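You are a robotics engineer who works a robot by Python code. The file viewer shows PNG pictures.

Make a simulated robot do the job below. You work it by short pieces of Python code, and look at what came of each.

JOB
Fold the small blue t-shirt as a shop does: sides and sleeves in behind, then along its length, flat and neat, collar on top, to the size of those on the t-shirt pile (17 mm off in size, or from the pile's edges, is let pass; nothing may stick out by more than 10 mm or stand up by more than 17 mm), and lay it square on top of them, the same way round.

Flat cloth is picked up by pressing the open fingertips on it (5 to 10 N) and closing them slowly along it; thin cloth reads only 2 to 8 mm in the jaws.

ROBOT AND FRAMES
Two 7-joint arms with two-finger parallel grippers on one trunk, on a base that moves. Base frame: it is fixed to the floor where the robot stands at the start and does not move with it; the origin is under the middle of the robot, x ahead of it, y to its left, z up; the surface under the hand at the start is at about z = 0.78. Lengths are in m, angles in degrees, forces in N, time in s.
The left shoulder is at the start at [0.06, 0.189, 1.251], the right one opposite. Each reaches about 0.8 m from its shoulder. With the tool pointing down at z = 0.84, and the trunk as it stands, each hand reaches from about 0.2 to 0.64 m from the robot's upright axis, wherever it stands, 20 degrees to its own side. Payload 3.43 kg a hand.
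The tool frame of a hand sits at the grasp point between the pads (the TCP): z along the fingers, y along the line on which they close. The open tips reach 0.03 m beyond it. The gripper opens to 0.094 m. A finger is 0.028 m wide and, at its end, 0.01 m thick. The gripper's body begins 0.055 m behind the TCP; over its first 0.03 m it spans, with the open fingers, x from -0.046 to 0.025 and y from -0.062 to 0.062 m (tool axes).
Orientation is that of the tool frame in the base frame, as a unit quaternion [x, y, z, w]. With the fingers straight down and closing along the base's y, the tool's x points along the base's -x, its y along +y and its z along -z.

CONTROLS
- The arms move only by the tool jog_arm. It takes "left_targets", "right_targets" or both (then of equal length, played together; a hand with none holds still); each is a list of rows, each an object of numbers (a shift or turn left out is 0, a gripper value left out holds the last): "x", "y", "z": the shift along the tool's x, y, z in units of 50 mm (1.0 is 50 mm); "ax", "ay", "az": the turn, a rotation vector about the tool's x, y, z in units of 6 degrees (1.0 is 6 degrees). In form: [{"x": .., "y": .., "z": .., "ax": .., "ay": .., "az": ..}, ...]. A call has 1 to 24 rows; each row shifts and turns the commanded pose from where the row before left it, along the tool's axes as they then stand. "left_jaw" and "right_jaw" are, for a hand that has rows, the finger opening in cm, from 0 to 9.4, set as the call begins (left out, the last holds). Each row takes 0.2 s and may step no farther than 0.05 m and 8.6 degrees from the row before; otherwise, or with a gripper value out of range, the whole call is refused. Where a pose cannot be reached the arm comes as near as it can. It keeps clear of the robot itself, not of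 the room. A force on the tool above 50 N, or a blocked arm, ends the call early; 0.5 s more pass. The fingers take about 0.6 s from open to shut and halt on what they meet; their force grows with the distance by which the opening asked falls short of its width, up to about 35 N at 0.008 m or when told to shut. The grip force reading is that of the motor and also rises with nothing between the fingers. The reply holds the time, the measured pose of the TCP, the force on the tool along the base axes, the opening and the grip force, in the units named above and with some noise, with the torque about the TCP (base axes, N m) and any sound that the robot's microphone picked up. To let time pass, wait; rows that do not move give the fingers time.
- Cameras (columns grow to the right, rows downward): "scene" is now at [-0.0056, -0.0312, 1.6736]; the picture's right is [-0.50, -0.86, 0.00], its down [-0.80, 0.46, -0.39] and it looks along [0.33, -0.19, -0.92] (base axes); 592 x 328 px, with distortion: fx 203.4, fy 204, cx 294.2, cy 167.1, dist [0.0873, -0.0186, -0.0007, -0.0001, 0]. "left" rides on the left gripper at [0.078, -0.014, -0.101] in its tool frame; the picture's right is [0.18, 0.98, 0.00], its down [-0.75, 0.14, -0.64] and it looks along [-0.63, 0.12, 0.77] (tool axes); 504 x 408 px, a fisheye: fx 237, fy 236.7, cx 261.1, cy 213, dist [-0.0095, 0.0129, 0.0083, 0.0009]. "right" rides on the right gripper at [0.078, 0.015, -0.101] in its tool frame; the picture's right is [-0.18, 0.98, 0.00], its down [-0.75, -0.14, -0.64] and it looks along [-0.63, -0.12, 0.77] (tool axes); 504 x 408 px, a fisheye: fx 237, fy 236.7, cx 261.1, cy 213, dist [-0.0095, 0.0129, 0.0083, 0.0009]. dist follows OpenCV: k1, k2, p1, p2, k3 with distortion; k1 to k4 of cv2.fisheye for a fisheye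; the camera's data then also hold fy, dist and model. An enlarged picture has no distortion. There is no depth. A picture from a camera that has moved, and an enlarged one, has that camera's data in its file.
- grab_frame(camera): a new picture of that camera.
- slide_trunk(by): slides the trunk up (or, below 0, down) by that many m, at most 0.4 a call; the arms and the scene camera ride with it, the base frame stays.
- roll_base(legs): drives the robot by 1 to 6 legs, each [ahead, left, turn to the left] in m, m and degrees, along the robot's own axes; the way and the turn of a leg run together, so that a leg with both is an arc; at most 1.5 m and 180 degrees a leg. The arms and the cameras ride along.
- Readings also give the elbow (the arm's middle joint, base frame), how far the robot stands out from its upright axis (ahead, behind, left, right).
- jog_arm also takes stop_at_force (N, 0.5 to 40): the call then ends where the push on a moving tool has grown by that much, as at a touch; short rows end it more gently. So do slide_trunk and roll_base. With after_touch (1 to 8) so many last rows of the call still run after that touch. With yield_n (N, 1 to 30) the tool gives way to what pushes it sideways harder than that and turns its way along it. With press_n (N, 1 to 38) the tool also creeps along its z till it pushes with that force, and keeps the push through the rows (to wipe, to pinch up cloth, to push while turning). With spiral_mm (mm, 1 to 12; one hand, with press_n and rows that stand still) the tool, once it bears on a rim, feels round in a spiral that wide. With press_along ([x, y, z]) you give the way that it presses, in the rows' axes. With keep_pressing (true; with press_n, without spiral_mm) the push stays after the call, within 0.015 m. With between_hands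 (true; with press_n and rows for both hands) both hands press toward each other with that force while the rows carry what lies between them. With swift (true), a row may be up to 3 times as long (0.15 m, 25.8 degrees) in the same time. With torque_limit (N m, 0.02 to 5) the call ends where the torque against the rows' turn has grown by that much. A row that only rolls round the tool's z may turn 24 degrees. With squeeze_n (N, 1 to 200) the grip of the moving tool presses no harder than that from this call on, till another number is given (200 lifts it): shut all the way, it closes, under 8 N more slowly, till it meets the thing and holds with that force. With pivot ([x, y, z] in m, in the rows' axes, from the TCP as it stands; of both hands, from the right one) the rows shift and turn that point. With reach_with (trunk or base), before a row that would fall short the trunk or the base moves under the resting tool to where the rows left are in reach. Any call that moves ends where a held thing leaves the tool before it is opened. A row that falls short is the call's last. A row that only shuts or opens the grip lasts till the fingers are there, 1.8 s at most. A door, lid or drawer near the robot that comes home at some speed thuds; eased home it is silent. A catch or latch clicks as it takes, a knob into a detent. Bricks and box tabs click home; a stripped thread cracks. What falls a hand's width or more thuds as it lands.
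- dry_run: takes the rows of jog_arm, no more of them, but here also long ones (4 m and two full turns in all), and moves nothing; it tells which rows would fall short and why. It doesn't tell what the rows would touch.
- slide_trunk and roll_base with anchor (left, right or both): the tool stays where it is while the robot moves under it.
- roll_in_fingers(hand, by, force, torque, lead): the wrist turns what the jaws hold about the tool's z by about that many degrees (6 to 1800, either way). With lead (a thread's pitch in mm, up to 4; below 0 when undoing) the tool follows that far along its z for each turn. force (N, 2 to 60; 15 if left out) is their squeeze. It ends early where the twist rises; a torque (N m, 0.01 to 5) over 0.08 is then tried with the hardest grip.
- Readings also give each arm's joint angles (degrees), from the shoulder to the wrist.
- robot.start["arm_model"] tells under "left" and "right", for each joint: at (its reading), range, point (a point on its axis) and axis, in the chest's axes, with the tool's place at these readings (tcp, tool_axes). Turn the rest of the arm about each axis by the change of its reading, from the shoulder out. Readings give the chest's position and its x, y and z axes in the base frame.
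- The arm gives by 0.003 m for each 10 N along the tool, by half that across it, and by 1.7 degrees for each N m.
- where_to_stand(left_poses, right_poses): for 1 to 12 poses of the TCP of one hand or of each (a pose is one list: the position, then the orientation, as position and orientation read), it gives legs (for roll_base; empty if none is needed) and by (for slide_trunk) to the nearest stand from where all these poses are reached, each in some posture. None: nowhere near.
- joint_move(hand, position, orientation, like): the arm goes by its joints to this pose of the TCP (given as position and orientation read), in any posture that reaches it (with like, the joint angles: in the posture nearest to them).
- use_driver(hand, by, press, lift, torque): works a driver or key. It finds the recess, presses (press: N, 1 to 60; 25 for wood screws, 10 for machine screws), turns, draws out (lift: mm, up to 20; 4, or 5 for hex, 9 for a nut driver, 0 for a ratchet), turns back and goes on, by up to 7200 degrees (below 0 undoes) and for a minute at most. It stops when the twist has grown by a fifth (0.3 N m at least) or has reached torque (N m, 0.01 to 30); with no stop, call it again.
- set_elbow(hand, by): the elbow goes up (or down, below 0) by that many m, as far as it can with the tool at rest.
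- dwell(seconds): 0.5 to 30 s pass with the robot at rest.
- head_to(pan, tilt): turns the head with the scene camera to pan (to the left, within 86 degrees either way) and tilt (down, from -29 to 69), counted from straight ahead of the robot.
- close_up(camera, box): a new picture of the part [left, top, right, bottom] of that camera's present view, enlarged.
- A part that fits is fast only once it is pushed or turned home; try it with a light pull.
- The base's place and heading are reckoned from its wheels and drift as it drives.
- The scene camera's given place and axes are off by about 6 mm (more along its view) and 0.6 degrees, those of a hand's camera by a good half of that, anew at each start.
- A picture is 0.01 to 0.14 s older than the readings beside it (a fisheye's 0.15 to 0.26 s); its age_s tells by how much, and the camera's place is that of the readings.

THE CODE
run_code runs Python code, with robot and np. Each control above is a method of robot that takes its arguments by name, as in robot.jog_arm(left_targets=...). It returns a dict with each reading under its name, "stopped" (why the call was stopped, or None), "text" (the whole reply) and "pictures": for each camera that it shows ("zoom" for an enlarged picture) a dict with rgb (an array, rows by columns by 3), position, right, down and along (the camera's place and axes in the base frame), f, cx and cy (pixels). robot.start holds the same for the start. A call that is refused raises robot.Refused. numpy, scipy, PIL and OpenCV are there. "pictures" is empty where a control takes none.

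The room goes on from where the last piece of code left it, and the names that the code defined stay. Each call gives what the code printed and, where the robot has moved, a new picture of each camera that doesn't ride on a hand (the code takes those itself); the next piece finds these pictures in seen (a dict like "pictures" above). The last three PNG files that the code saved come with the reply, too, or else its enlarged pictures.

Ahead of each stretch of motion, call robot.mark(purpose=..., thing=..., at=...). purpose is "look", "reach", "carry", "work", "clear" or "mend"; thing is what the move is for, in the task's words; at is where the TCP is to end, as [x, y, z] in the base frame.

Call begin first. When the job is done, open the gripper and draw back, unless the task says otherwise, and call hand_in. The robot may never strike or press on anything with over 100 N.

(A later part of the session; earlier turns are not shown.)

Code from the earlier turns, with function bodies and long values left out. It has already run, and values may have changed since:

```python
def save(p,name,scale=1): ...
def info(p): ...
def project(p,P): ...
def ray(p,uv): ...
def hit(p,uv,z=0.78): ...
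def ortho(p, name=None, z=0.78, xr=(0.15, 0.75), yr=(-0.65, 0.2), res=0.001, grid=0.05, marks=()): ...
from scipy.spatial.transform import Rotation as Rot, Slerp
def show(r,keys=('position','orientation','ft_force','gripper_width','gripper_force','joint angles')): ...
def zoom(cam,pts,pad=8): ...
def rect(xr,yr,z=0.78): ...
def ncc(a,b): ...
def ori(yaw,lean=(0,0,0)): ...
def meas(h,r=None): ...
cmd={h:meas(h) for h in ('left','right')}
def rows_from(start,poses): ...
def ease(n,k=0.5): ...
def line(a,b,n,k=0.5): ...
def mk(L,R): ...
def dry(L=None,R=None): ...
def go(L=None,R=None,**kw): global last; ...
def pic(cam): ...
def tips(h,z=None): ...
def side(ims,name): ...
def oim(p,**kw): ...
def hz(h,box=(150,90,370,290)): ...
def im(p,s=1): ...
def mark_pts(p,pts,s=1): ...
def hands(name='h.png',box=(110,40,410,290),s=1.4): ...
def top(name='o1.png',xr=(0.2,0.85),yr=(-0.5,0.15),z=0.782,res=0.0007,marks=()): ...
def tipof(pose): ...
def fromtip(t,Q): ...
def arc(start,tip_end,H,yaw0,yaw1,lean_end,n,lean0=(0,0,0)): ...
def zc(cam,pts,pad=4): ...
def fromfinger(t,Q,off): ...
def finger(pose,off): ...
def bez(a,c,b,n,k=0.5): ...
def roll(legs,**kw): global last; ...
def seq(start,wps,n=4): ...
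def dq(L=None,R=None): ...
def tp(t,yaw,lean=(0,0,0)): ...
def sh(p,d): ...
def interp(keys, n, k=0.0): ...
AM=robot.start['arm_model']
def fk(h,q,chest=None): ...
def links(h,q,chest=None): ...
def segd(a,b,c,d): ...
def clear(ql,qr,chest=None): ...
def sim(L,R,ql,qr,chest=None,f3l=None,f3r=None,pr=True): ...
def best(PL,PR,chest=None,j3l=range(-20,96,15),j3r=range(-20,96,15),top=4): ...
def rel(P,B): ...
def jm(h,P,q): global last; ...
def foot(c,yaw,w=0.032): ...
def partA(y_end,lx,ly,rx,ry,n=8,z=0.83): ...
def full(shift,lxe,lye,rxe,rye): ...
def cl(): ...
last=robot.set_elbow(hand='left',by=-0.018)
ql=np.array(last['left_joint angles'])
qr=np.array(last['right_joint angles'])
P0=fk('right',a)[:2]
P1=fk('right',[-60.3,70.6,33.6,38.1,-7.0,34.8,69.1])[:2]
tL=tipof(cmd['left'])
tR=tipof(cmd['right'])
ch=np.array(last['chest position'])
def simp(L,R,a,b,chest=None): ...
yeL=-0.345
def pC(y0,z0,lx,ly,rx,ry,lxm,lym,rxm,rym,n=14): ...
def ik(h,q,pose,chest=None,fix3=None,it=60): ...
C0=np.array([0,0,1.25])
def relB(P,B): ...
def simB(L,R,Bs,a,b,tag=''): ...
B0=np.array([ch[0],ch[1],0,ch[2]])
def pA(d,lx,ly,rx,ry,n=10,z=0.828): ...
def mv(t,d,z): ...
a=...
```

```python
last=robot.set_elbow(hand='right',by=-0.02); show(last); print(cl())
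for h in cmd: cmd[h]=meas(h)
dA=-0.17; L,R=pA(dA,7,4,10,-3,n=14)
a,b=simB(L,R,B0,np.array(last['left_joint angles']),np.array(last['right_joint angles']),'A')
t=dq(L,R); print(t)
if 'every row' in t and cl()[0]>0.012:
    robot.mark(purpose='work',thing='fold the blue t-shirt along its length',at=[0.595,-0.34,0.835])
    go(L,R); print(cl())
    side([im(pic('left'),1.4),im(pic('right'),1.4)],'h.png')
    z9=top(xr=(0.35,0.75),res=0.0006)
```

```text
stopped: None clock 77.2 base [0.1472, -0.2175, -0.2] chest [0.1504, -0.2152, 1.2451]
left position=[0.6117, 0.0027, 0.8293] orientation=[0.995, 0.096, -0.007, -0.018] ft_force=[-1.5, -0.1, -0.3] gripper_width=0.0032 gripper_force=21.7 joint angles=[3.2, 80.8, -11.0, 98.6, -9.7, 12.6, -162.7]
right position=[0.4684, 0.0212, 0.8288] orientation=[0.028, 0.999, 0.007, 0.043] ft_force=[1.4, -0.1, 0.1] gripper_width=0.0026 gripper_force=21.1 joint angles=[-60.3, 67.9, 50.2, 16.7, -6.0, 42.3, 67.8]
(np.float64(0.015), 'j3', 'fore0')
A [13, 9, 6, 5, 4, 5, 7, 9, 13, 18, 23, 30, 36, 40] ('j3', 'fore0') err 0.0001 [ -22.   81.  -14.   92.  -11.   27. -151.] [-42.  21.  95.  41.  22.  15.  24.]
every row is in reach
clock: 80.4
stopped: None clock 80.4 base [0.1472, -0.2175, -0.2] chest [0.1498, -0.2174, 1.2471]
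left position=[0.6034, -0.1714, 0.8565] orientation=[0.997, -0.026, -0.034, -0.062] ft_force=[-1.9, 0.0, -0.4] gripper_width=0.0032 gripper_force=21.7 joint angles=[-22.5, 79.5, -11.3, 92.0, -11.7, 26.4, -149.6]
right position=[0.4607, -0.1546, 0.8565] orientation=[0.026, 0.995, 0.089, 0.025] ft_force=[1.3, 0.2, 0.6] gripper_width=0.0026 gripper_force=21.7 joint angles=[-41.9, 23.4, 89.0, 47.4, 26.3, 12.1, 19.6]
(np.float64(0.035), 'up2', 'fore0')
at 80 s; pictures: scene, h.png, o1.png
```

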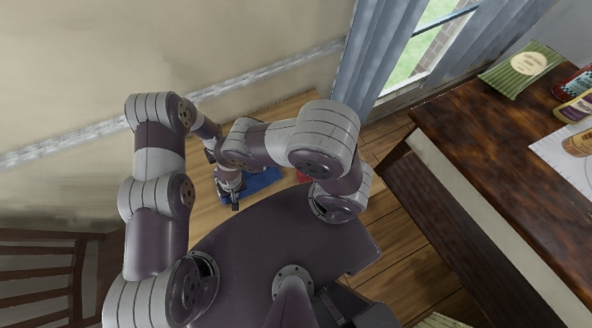

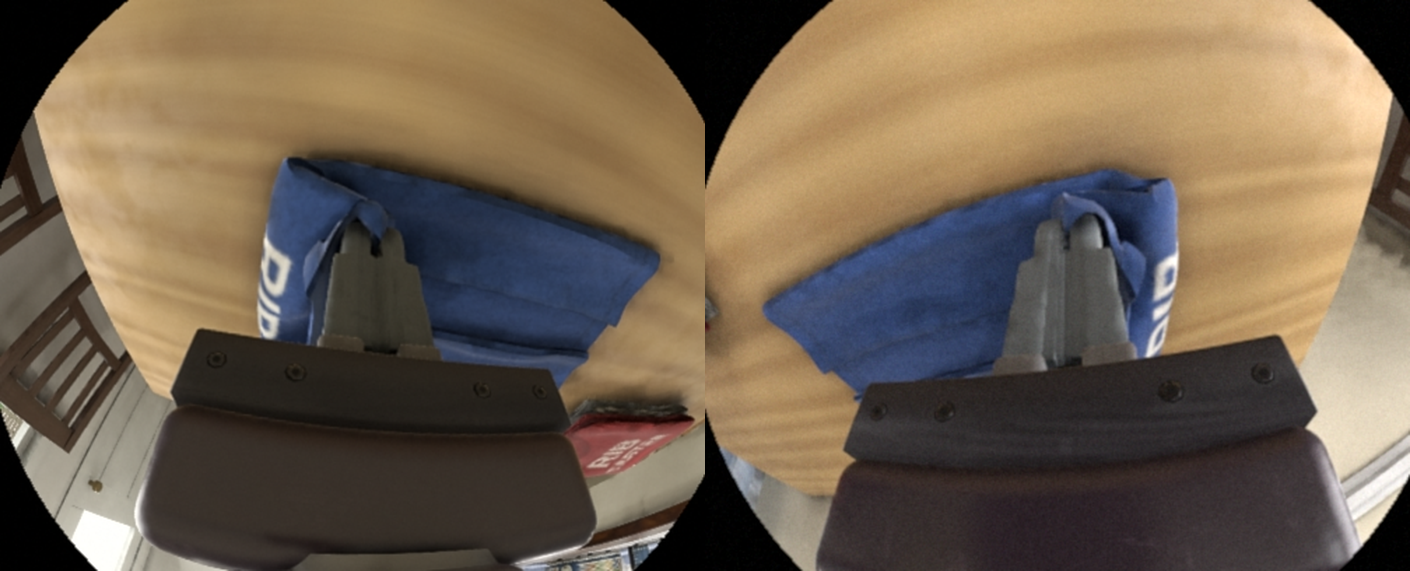

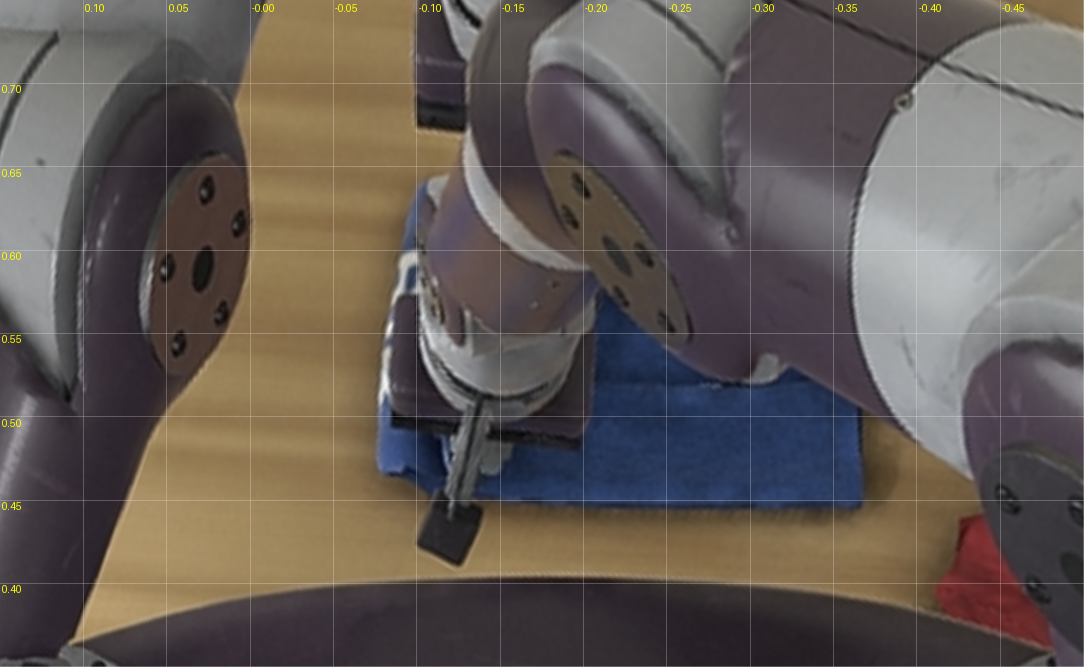

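```python
a=zc('left',rect((0.55,0.65),(-0.40,-0.06),0.79)); b=zc('right',rect((0.42,0.52),(-0.39,-0.06),0.79))
kw=dict(z=0.786,xr=(0.40,0.68),yr=(-0.42,-0.05),res=0.0005,grid=0.02)
side([oim(a,**kw),oim(b,**kw)],'o.png')
side([im(hz('left',(170,90,330,250)),1.4),im(hz('right',(220,100,370,250)),1.4)],'h0.png')
print(tipof(meas('left')),tipof(meas('right')))
```

```text
[ 0.60146223 -0.16763693  0.82680009] [ 0.46233257 -0.14932173  0.82701315]
at 80 s; pictures: o.png, h0.png
```

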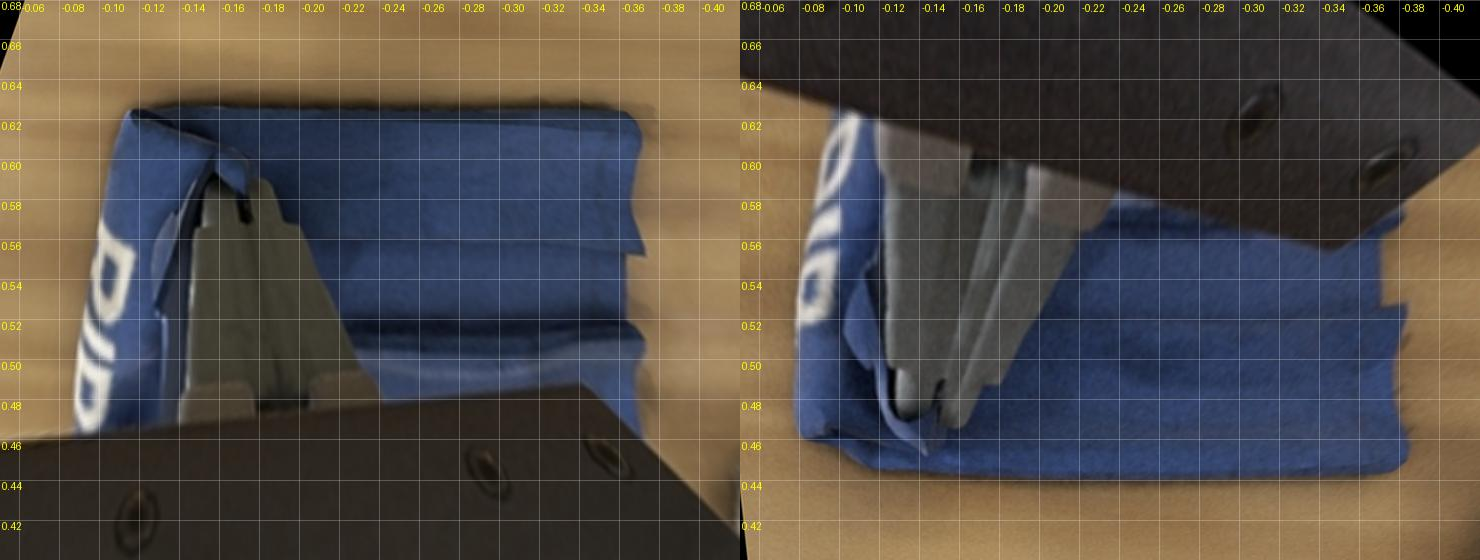

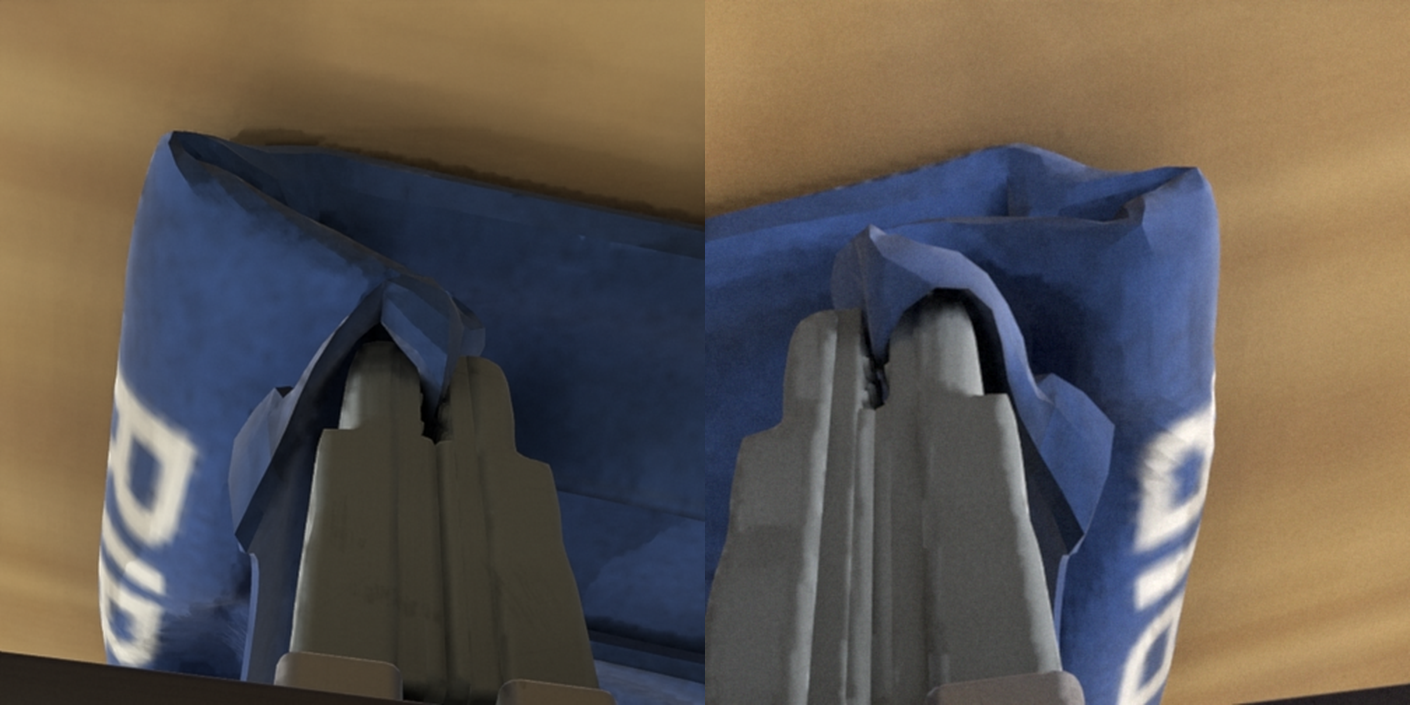

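```python
tL=tipof(cmd['left']); tR=tipof(cmd['right'])
ql=np.array(last['left_joint angles']); qr=np.array(last['right_joint angles'])
def pC(lean,yl=-0.328,yr=-0.328,n=14,ry=-2):
    L=interp([[0,*tL,-183,7,4],[0.6,0.603,tL[1]+(yl-tL[1])*0.65,0.824,-181,lean*0.7,1],[1,0.604,yl,0.809,-180,lean,0]],n,0.5)
    R=interp([[0,*tR,-3,10,-3],[0.6,0.464,tR[1]+(yr-tR[1])*0.65,0.824,-1,lean*0.7,ry],[1,0.465,yr,0.809,0,lean,ry]],n,0.5)
    return L,R
for B1 in ([0.12,-0.31,-25,ch[2]],[0.14,-0.32,-25,ch[2]],[0.13,-0.31,-32,ch[2]]):
    print(B1)
    a,b=simB([cmd['left']]*8,[cmd['right']]*8,[B0+(np.array(B1)-B0)*s for s in ease(8,0)],ql,qr,'turn')
    for lean in (35,45):
        L,R=pC(lean); a2,b2=simB(L,R,B1,a,b,'C%d'%lean)
        L2=line(L[-1],sh(L[-1],(0,-0.06,0.005)),3); R2=line(R[-1],sh(R[-1],(0,-0.06,0.005)),3); a2,b2=simB(L2,R2,B1,a2,b2,'  out')
```

```text
[0.12, -0.31, -25, np.float64(1.2463)]
turn [29, 21, 15, 11, 10, 11, 15, 21] ('j3', 'fore0') err 0.0 [  20.   72.   -5.  109.  -36.   11. -142.] [-67.  59.  51.  29.  10.  32.  36.]
C35 [21, 21, 23, 26, 31, 38, 47, 51, 50, 49, 49, 49, 49, 48] ('j3', 'fore0') err 0.0 [ -15.   91.  -10.   75.  -33.   53. -113.] [-32.  47.  91.  12.  59.  41. -43.]
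  out [47, 56, 47] ('body', 'body') err 0.0768 [ -20.   87.   -7.   69.  -29.   55. -113.] [-22.  45.  92.  13.  54.  45. -47.]
C45 [21, 23, 26, 31, 39, 48, 51, 51, 50, 49, 46, 39, 36, 34] ('j3', 'fore0') err 0.1099 [ -18.   95.  -19.   83.  -38.   55. -106.] [-27.  55.  89.   5.  66.  51. -51.]
  out [27, 18, 13] ('body', 'body') err 0.1042 [ -22.   95.  -19.   83.  -34.   55. -107.] [-17.  54.  88.   7.  59.  55. -54.]
[0.14, -0.32, -25, np.float64(1.2463)]
turn [28, 19, 13, 9, 9, 11, 17, 20] ('j3', 'fore0') err 0.0001 [  21.   69.   -0.  111.  -53.    9. -127.] [-69.  57.  53.  31.  10.  30.  39.]
C35 [24, 27, 28, 31, 35, 41, 49, 51, 50, 49, 49, 49, 49, 48] ('up1', 'fore0') err 0.0001 [ -16.   86.   -5.   80.  -35.   49. -109.] [-34.  43.  95.  14.  63.  39. -46.]
  out [48, 48, 49] ('body', 'body') err 0.0392 [ -21.   88.   -7.   71.  -29.   55. -111.] [-24.  40.  95.  18.  58.  42. -51.]
C45 [25, 28, 31, 36, 43, 52, 51, 51, 50, 49, 49, 46, 41, 39] ('up1', 'fore0') err 0.1011 [ -19.   95.  -18.   84.  -38.   55. -105.] [-29.  51.  93.   8.  70.  49. -55.]
  out [32, 23, 18] ('body', 'body') err 0.094 [ -23.   95.  -18.   84.  -34.   55. -105.] [-19.  49.  93.  10.  62.  53. -57.]
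[0.13, -0.31, -32, np.float64(1.2463)]
turn [27, 19, 13, 11, 13, 18, 23, 16] ('j3', 'fore0') err 0.0001 [  30.   67.    3.  110.  -61.    8. -119.] [-72.  61.  49.  28.  10.  34.  35.]
C35 [21, 28, 35, 41, 43, 47, 52, 51, 50, 49, 49, 49, 49, 48] ('up1', 'fore0') err 0.0 [  -9.   84.   -2.   82.  -36.   47. -107.] [-38.  49.  86.  13.  58.  42. -42.]
  out [48, 48, 47] ('body', 'body') err 0.004 [ -15.   92.  -12.   76.  -29.   55. -111.] [-29.  48.  87.  14.  53.  46. -46.]
C45 [22, 30, 40, 44, 49, 53, 51, 51, 50, 49, 49, 48, 26, 24] ('up1', 'fore0') err 0.057 [ -12.   97.  -17.   87.  -38.   55. -104.] [-33.  58.  84.   6.  65.  52. -50.]
  out [20, 12, 5] ('wrist', 'body') err 0.0512 [ -16.   97.  -17.   87.  -34.   55. -104.] [-24.  56.  81.  12.  59.  55. -54.]
at 80 s; pictures: none, as the robot has not moved
```

```python
B1=[0.15,-0.305,-32,ch[2]]
a,b=simB([cmd['left']]*8,[cmd['right']]*8,[B0+(np.array(B1)-B0)*s for s in ease(8,0)],ql,qr,'turn')
L,R=pC(35); a2,b2=simB(L,R,B1,a,b,'C')
L2=line(L[-1],sh(L[-1],(0,-0.05,0.005)),3); R2=line(R[-1],sh(R[-1],(0,-0.05,0.005)),3); simB(L2,R2,B1,a2,b2,'  out')
def leg(B):
    x,y,hd=last['robot x, y, heading']; dt=B[2]-hd
    v=Rot.from_euler('z',-(hd+dt/2),degrees=True).apply([B[0]-x,B[1]-y,0]); k=np.radians(dt/2); k=k/np.sin(k) if abs(k)>1e-6 else 1
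    return [float(v[0]*k),float(v[1]*k),float(dt)]
print(leg(B1))
```

```text
turn [27, 18, 13, 11, 14, 21, 23, 13] ('j3', 'fore0') err 0.0001 [  28.   58.   19.  105.  -75.    7. -104.] [-73.  56.  54.  31.  11.  30.  35.]
C [19, 27, 36, 47, 52, 53, 52, 51, 50, 49, 49, 49, 49, 48] ('up1', 'fore0') err 0.0 [ -11.   80.    4.   81.  -35.   46. -105.] [-37.  45.  93.  12.  59.  41. -45.]
  out [48, 48, 48] ('body', 'body') err 0.0 [ -16.   85.   -0.   73.  -29.   53. -108.] [-29.  43.  93.  13.  55.  45. -48.]
[0.027304319283601088, -0.08437043200966755, -31.8]
at 80 s; pictures: none, as the robot has not moved
```

```python
keep=dict(cmd)
roll([leg(B1)],anchor='both'); print(cl(),last['text'].split('head pan')[-1])
print([ (meas(h)[0]-keep[h][0]).round(4) for h in cmd])
a=zc('left',rect((0.55,0.65),(-0.40,-0.06),0.79)); b=zc('right',rect((0.42,0.52),(-0.39,-0.06),0.79))
kw=dict(z=0.786,xr=(0.40,0.68),yr=(-0.42,-0.05),res=0.0005,grid=0.02)
side([oim(a,**kw),oim(b,**kw)],'o.png')
z9=top(xr=(0.3,0.75),yr=(-0.68,0.0),res=0.0006)
```

```text
clock: 84.5
stopped: None clock 84.5 base [0.1562, -0.2837, -24.1] chest [0.1573, -0.2814, 1.2471]
left position=[0.6048, -0.1736, 0.8565] orientation=[0.997, -0.031, -0.037, -0.061] ft_force=[-2.0, 0.3, -0.3] gripper_width=0.0032 gripper_force=21.3 joint angles=[13.2, 64.0, 8.6, 108.1, -54.5, 7.8, -117.9]
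right position=[0.4628, -0.1562, 0.8562] orientation=[0.03, 0.995, 0.086, 0.026] ft_force=[1.5, -0.5, 0.3] gripper_width=0.0026 gripper_force=21.1 joint angles=[-66.5, 47.3, 62.2, 38.3, 12.8, 23.6, 34.2]
(np.float64(0.027), 'j3', 'fore0') , tilt: [-30.2, 67.2]
stops so far: 1
cut short: leg 1
[array([ 0.0005, -0.0036, -0.0012]), array([ 0.0023, -0.0026, -0.0013])]
at 85 s; pictures: scene, o.png, o1.png
```

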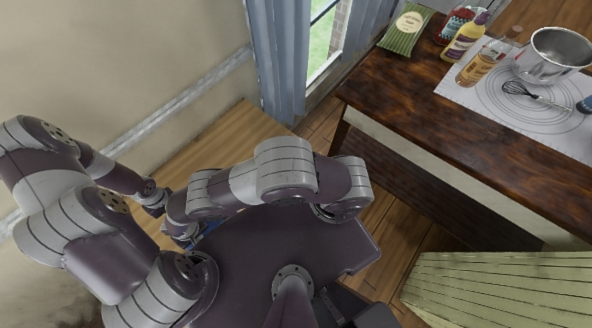

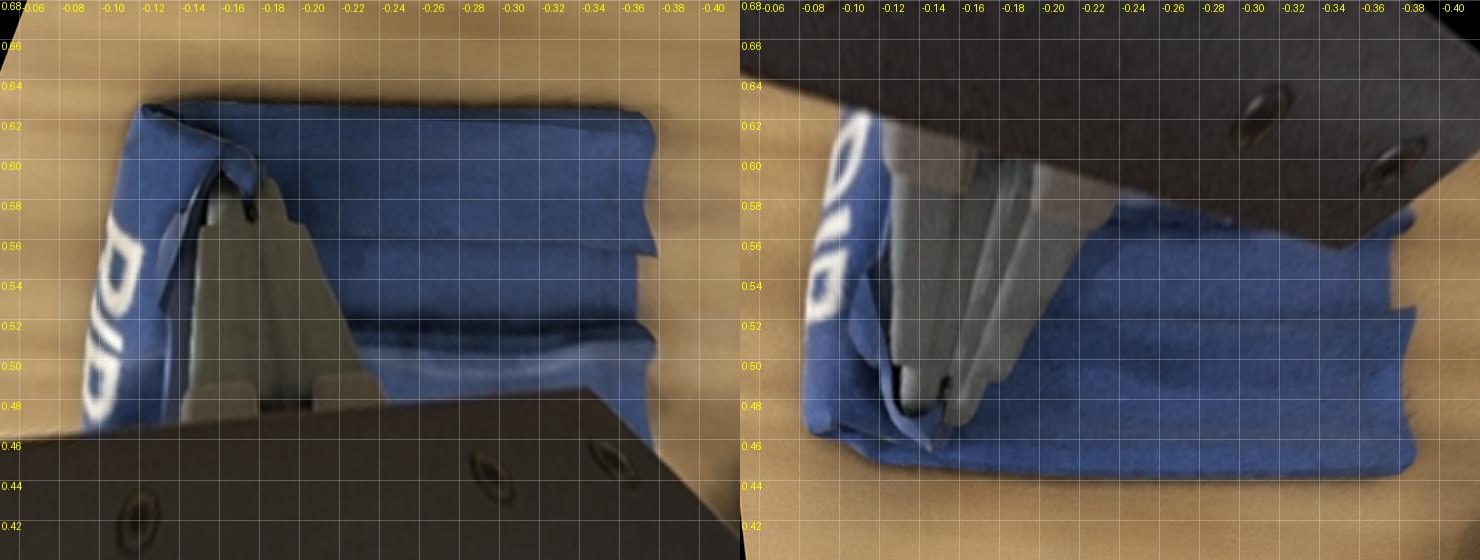

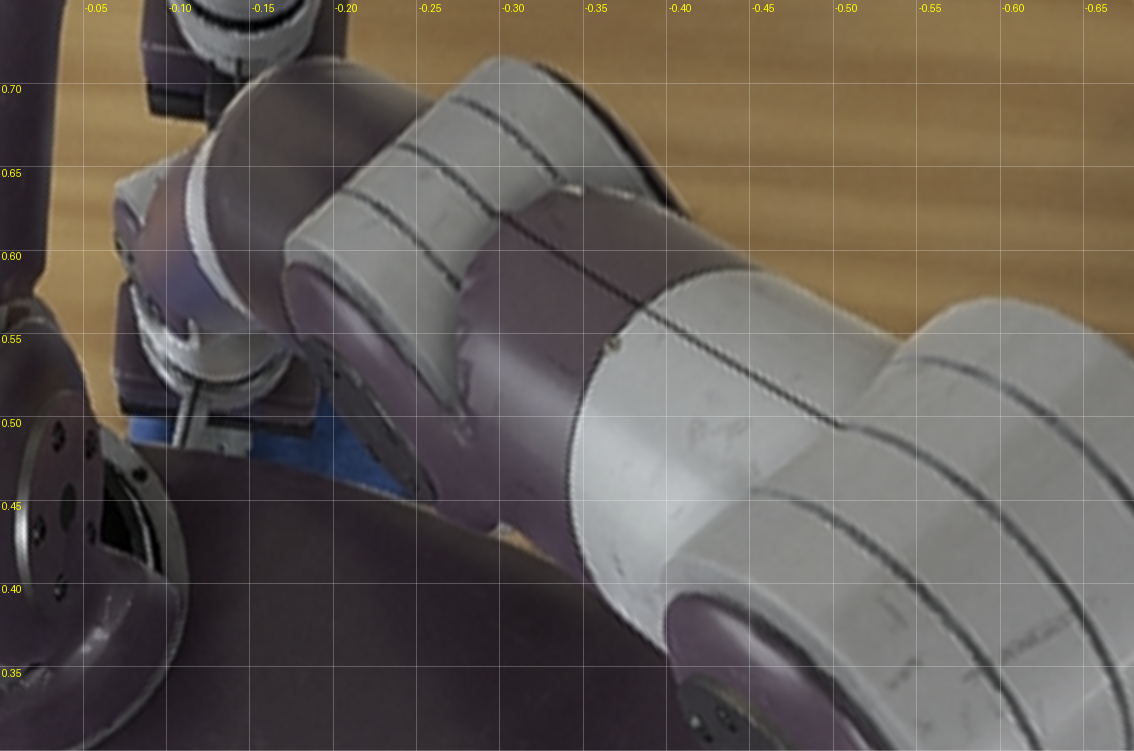

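```python
def Bn(): return np.array([last['chest position'][0],last['chest position'][1],last['robot x, y, heading'][2],last['chest position'][2]])
def qq(): return np.array(last['left_joint angles']),np.array(last['right_joint angles'])
tL=tipof(cmd['left']); tR=tipof(cmd['right'])
def pC(ll,lr,yl=-0.328,yr=-0.328,n=14,ry=-2):
    L=interp([[0,*tL,-183.5,7,4],[0.6,0.604,tL[1]+(yl-tL[1])*0.65,0.824,-181,ll*0.7,1],[1,0.604,yl,0.809,-180,ll,-1]],n,0.5)
    R=interp([[0,*tR,-3.4,10,-3],[0.6,0.465,tR[1]+(yr-tR[1])*0.65,0.824,-1,lr*0.7,ry],[1,0.4655,yr,0.809,0,lr,ry]],n,0.5)
    return L,R
for ll,lr in ((28,32),(32,35)):
    L,R=pC(ll,lr); a2,b2=simB(L,R,Bn(),*qq(),'C'); print(dq(L,R)[:200])
    L2=line(L[-1],sh(L[-1],(0,-0.04,0.005)),3); R2=line(R[-1],sh(R[-1],(0,-0.04,0.005)),3); simB(L2,R2,Bn(),a2,b2,'  out')
```

```text
C [28, 29, 32, 37, 44, 53, 52, 51, 50, 49, 48, 47, 47, 46] ('j3', 'fore0') err 0.0001 [ -20.   82.   -2.   82.  -31.   42. -108.] [-28.  36.  95.  27.  64.  36. -54.]
every row is in reach
  out [46, 46, 46] ('body', 'body') err 0.0 [ -24.   86.   -5.   75.  -26.   49. -111.] [-21.  35.  95.  29.  60.  38. -56.]
C [28, 30, 33, 39, 47, 53, 52, 51, 50, 49, 48, 47, 47, 46] ('j3', 'fore0') err 0.0 [ -22.   85.   -3.   78.  -31.   48. -108.] [-27.  38.  95.  25.  66.  39. -57.]
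every row is in reach
  out [46, 46, 46] ('body', 'body') err 0.0002 [ -25.   92.  -12.   73.  -26.   55. -111.] [-20.  37.  94.  27.  61.  41. -58.]
at 85 s; pictures: scene
```

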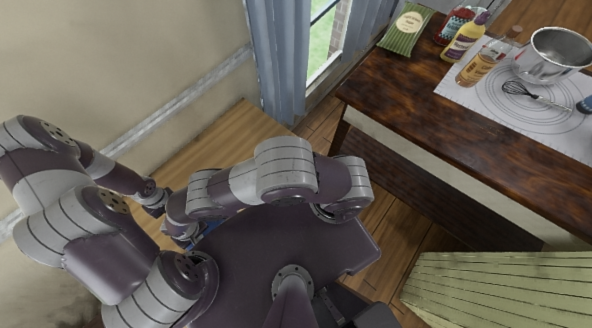

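```python
L,R=pC(32,35,n=16)
go(L,R); print(cl())
def both_ortho(name='o.png',z=0.79,xr=(0.40,0.68),yr=(-0.42,-0.10),la=((0.53,0.65),(-0.40,-0.13)),ra=((0.42,0.54),(-0.40,-0.13))):
    a=zc('left',rect(*la,z)); b=zc('right',rect(*ra,z))
    kw=dict(z=z,xr=xr,yr=yr,res=0.0005,grid=0.02)
    side([oim(a,**kw),oim(b,**kw)],name); return a,b
both_ortho()
side([im(pic('left'),1.4),im(pic('right'),1.4)],'h.png')
side([im(hz('left',(170,90,330,250)),1.4),im(hz('right',(200,90,360,250)),1.4)],'h0.png')
```

```text
clock: 88.2
stopped: None clock 88.2 base [0.1562, -0.2837, -24.1] chest [0.1571, -0.284, 1.2451]
left position=[0.6027, -0.3443, 0.8345] orientation=[0.961, 0.003, 0.01, -0.275] ft_force=[-1.8, 0.1, 0.2] gripper_width=0.0032 gripper_force=21.2 joint angles=[-21.3, 84.0, -3.2, 79.8, -31.5, 47.2, -106.8]
right position=[0.4637, -0.3465, 0.8333] orientation=[0.0, 0.953, 0.302, 0.018] ft_force=[0.6, 0.1, 0.1] gripper_width=0.0026 gripper_force=21.3 joint angles=[-27.1, 38.6, 86.9, 36.8, 72.1, 37.0, -63.6]
(np.float64(0.046), 'body', 'body')
at 88 s; pictures: scene, o.png, h.png, h0.png
```

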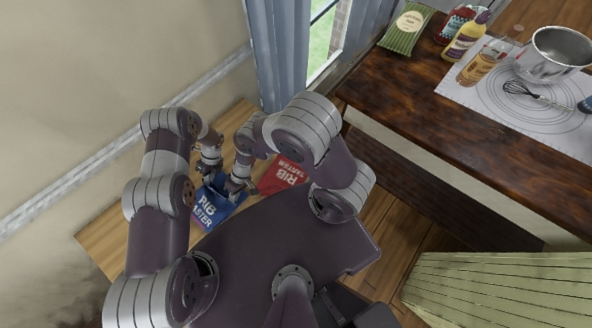

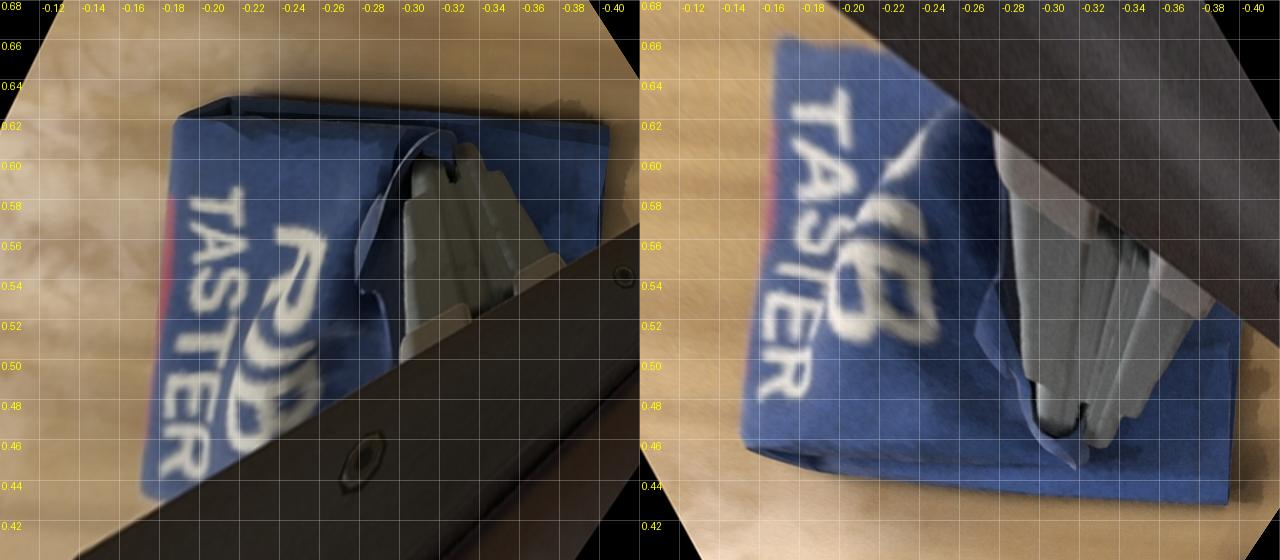

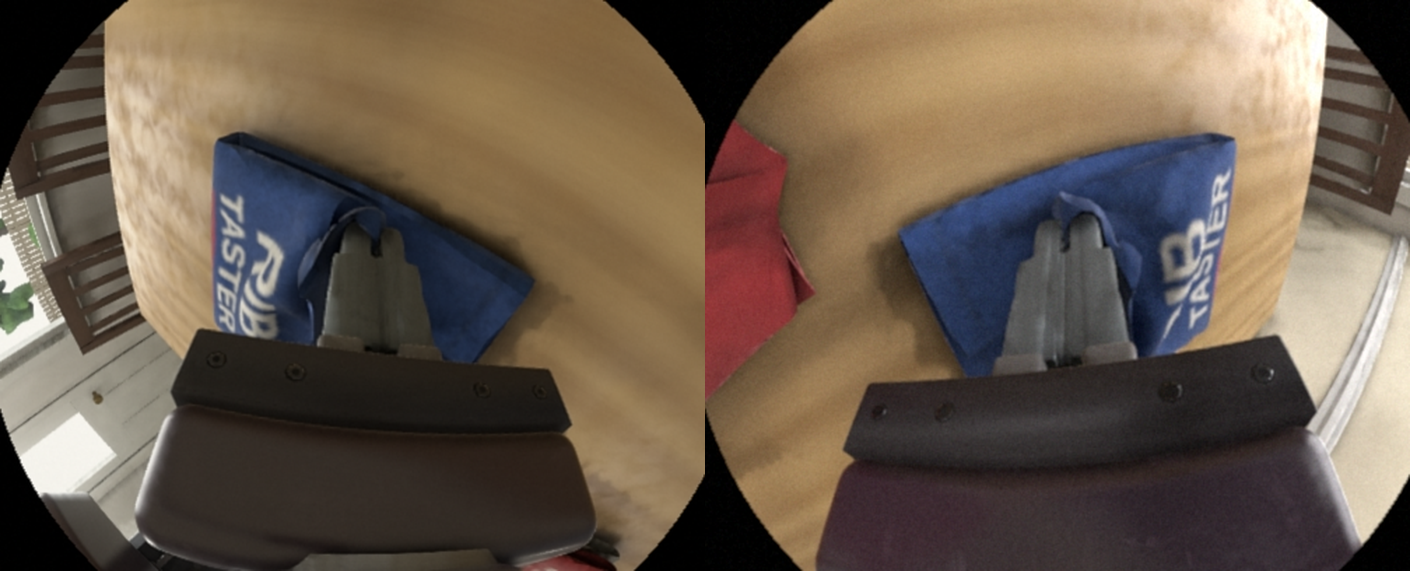

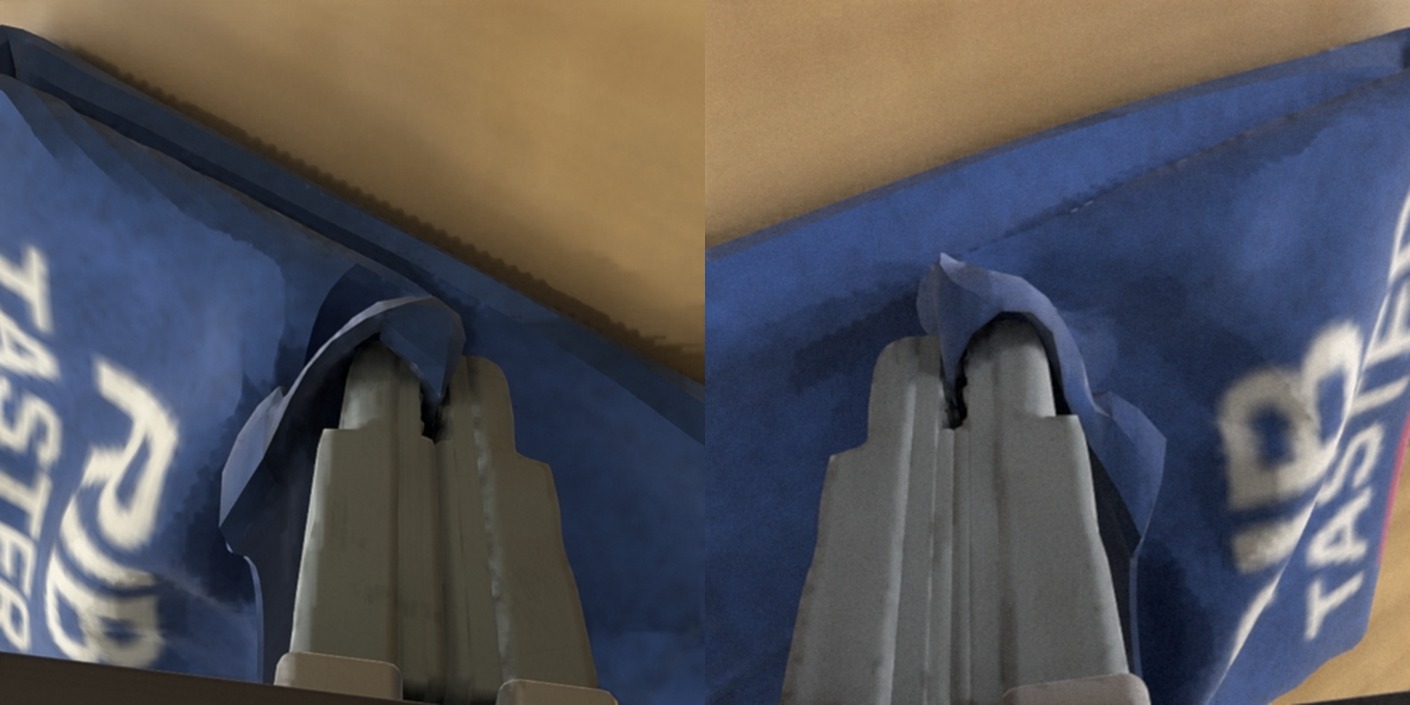

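```python
zs=zoom('scene',rect((0.42,0.65),(-0.42,-0.14)),pad=2); save(zs,'s.png',2)
za=zc('left',rect((0.44,0.64),(-0.30,-0.15),0.80)); zb=zc('right',rect((0.44,0.64),(-0.30,-0.14),0.80))
side([im(za,1.4),im(zb,1.4)],'h.png')
def hmap(pa,pb,pts,zr=np.arange(0.78,0.835,0.001),w=0.014):
    for x,y in pts:
        sc=[ncc(ortho(pa,z=z,xr=(x-w,x+w),yr=(y-w,y+w))[...,0],ortho(pb,z=z,xr=(x-w,x+w),yr=(y-w,y+w))[...,0]) for z in zr]
        print((x,y),round(zr[int(np.nanargmax(sc))],3),round(np.nanmax(sc),2))
kw=dict(z=0.80,xr=(0.40,0.68),yr=(-0.42,-0.12),res=0.0006,grid=0.02)
side([oim(zs,**kw),oim(za,**kw),oim(zb,**kw)],'o.png')
print(za['position'],zb['position'],zs['position'])
```

```text
[ 0.6787 -0.3857  0.9292] [ 0.3819 -0.3913  0.921 ] [ 0.1382 -0.3081  1.6683]
at 88 s; pictures: s.png, h.png, o.png
```

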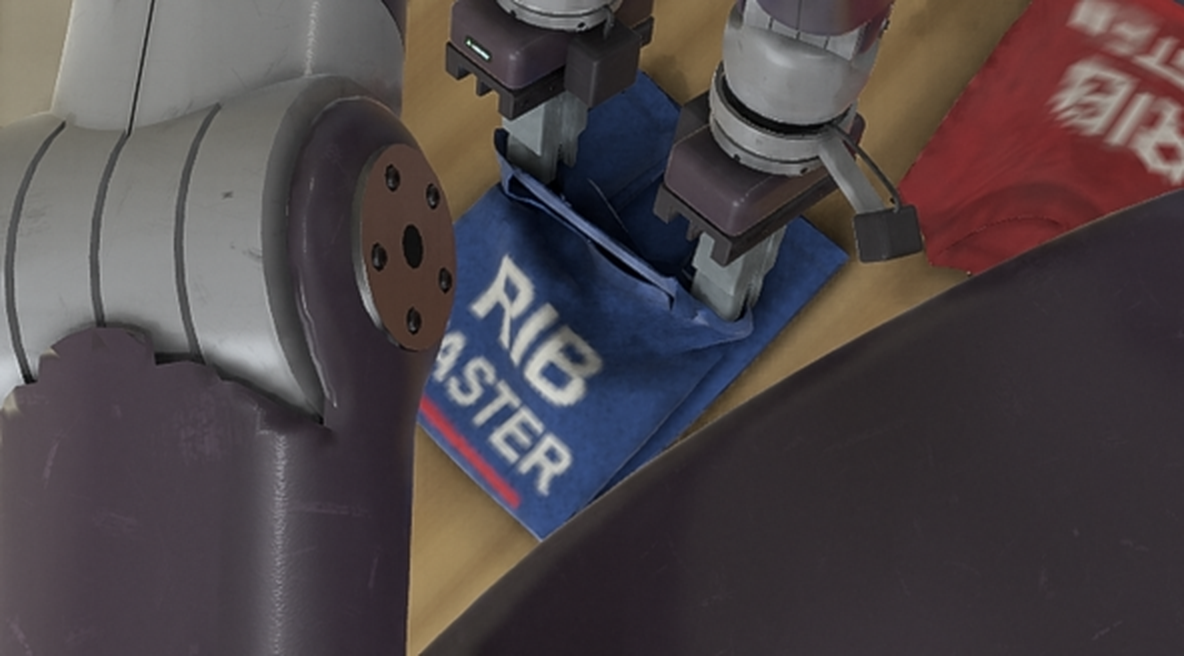

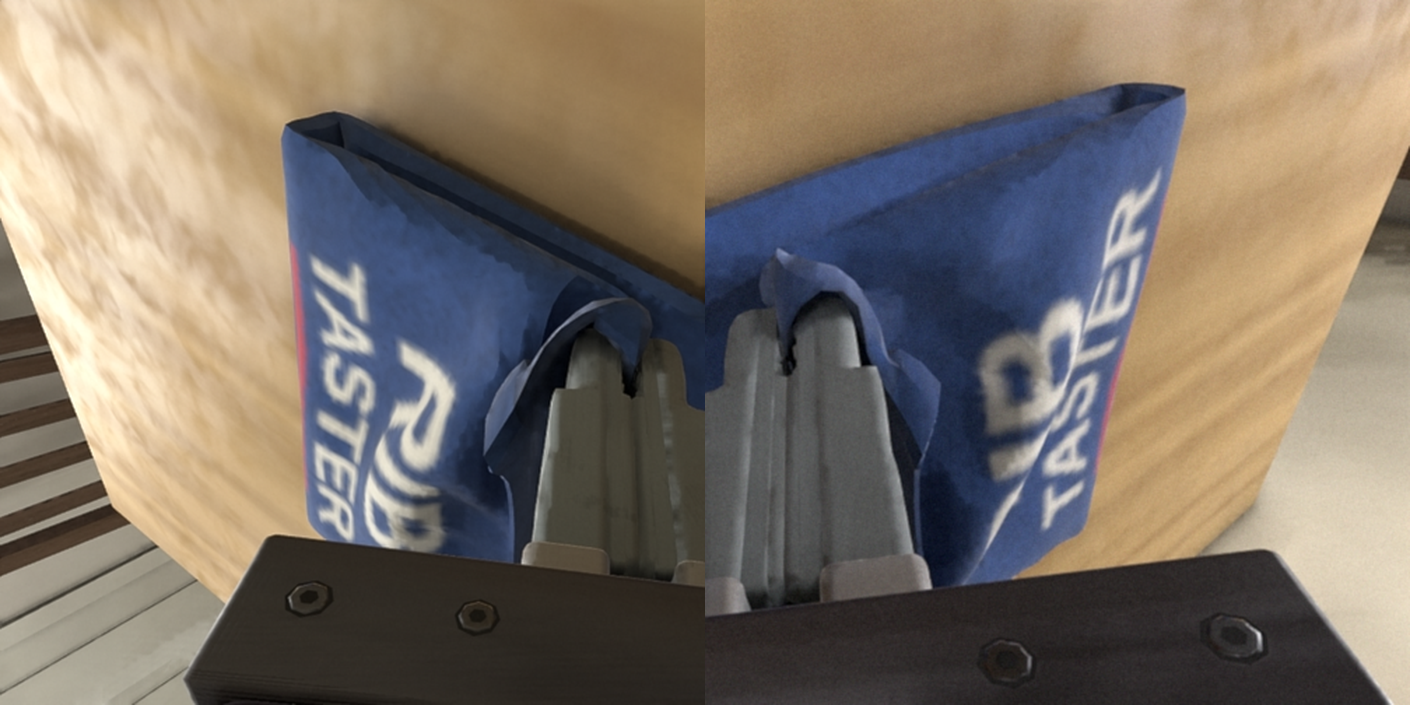

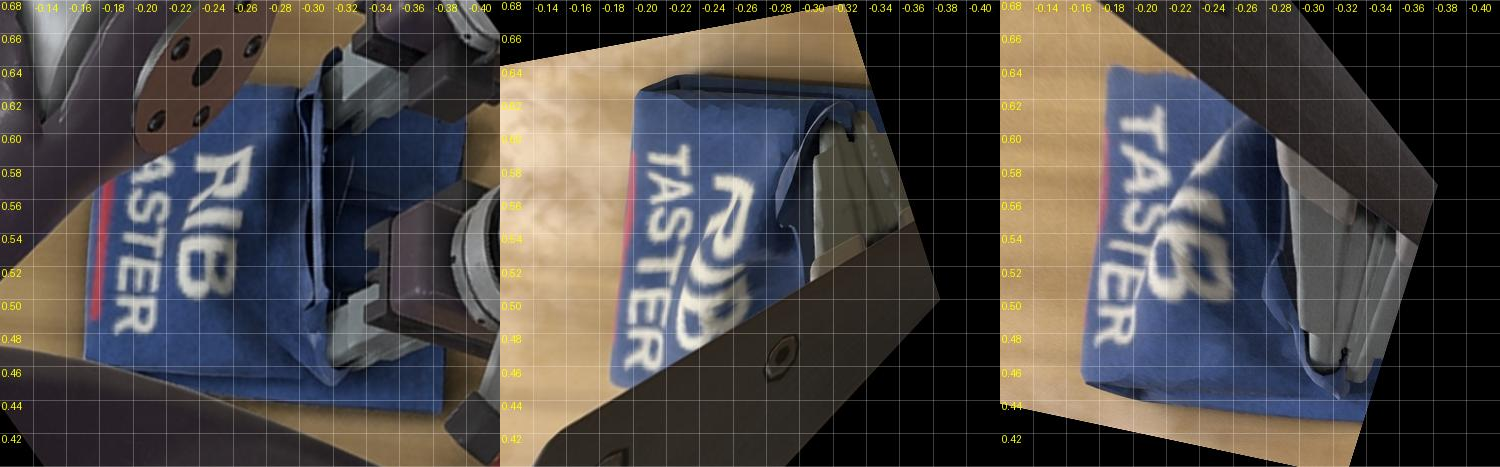

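```python
tL=tipof(cmd['left']); tR=tipof(cmd['right'])
L=[tp((0.603,-0.328,0.822),-180,(32,-1,0)),tp((0.599,-0.340,0.830),-181,(31,-1,0)),tp((0.594,-0.356,0.825),-183,(30,-1,0)),tp((0.593,-0.359,0.816),-183,(30,-1,0)),tp((0.593,-0.359,0.810),-183,(30,-1,0))]
R=[tp((0.4645,-0.328,0.822),0,(35,-2,0)),tp((0.4605,-0.338,0.830),-1,(34,-2,0)),tp((0.4555,-0.351,0.825),-3,(33,-2,0)),tp((0.4545,-0.353,0.816),-3,(33,-2,0)),tp((0.4545,-0.353,0.810),-3,(33,-2,0))]
simB(L,R,Bn(),*qq(),'C'); t=dq(L,R); print(t)
if 'every row' in t:
    go(L,R); print(cl())
    both_ortho(yr=(-0.44,-0.12),la=((0.52,0.65),(-0.43,-0.15)),ra=((0.41,0.54),(-0.43,-0.15)),z=0.787)
    zs=zoom('scene',rect((0.42,0.65),(-0.44,-0.16)),pad=2); ortho(zs,'o1.png',z=0.795,xr=(0.38,0.68),yr=(-0.46,-0.14),res=0.0004,grid=0.02)
    side([im(pic('left'),1.4),im(pic('right'),1.4)],'h.png')
```

```text
C [46, 46, 46, 46, 46] ('body', 'body') err 0.0001 [ -24.   85.   -4.   77.  -27.   49. -112.] [-24.  36.  88.  40.  70.  36. -62.]
every row is in reach
clock: 89.6
stopped: None clock 89.6 base [0.1562, -0.2837, -24.1] chest [0.1574, -0.2837, 1.247]
left position=[0.5926, -0.3748, 0.8354] orientation=[0.965, -0.023, 0.001, -0.261] ft_force=[-1.9, -0.2, 0.3] gripper_width=0.0032 gripper_force=20.7 joint angles=[-24.4, 82.8, 0.7, 73.9, -27.1, 48.9, -111.3]
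right position=[0.4533, -0.3701, 0.8353] orientation=[0.024, 0.958, 0.286, 0.009] ft_force=[1.3, -0.2, -0.1] gripper_width=0.0023 gripper_force=20.8 joint angles=[-23.9, 36.9, 85.2, 43.3, 71.6, 35.3, -64.8]
(np.float64(0.044), 'j4', 'fore0')
at 90 s; pictures: scene, o.png, o1.png, h.png
```

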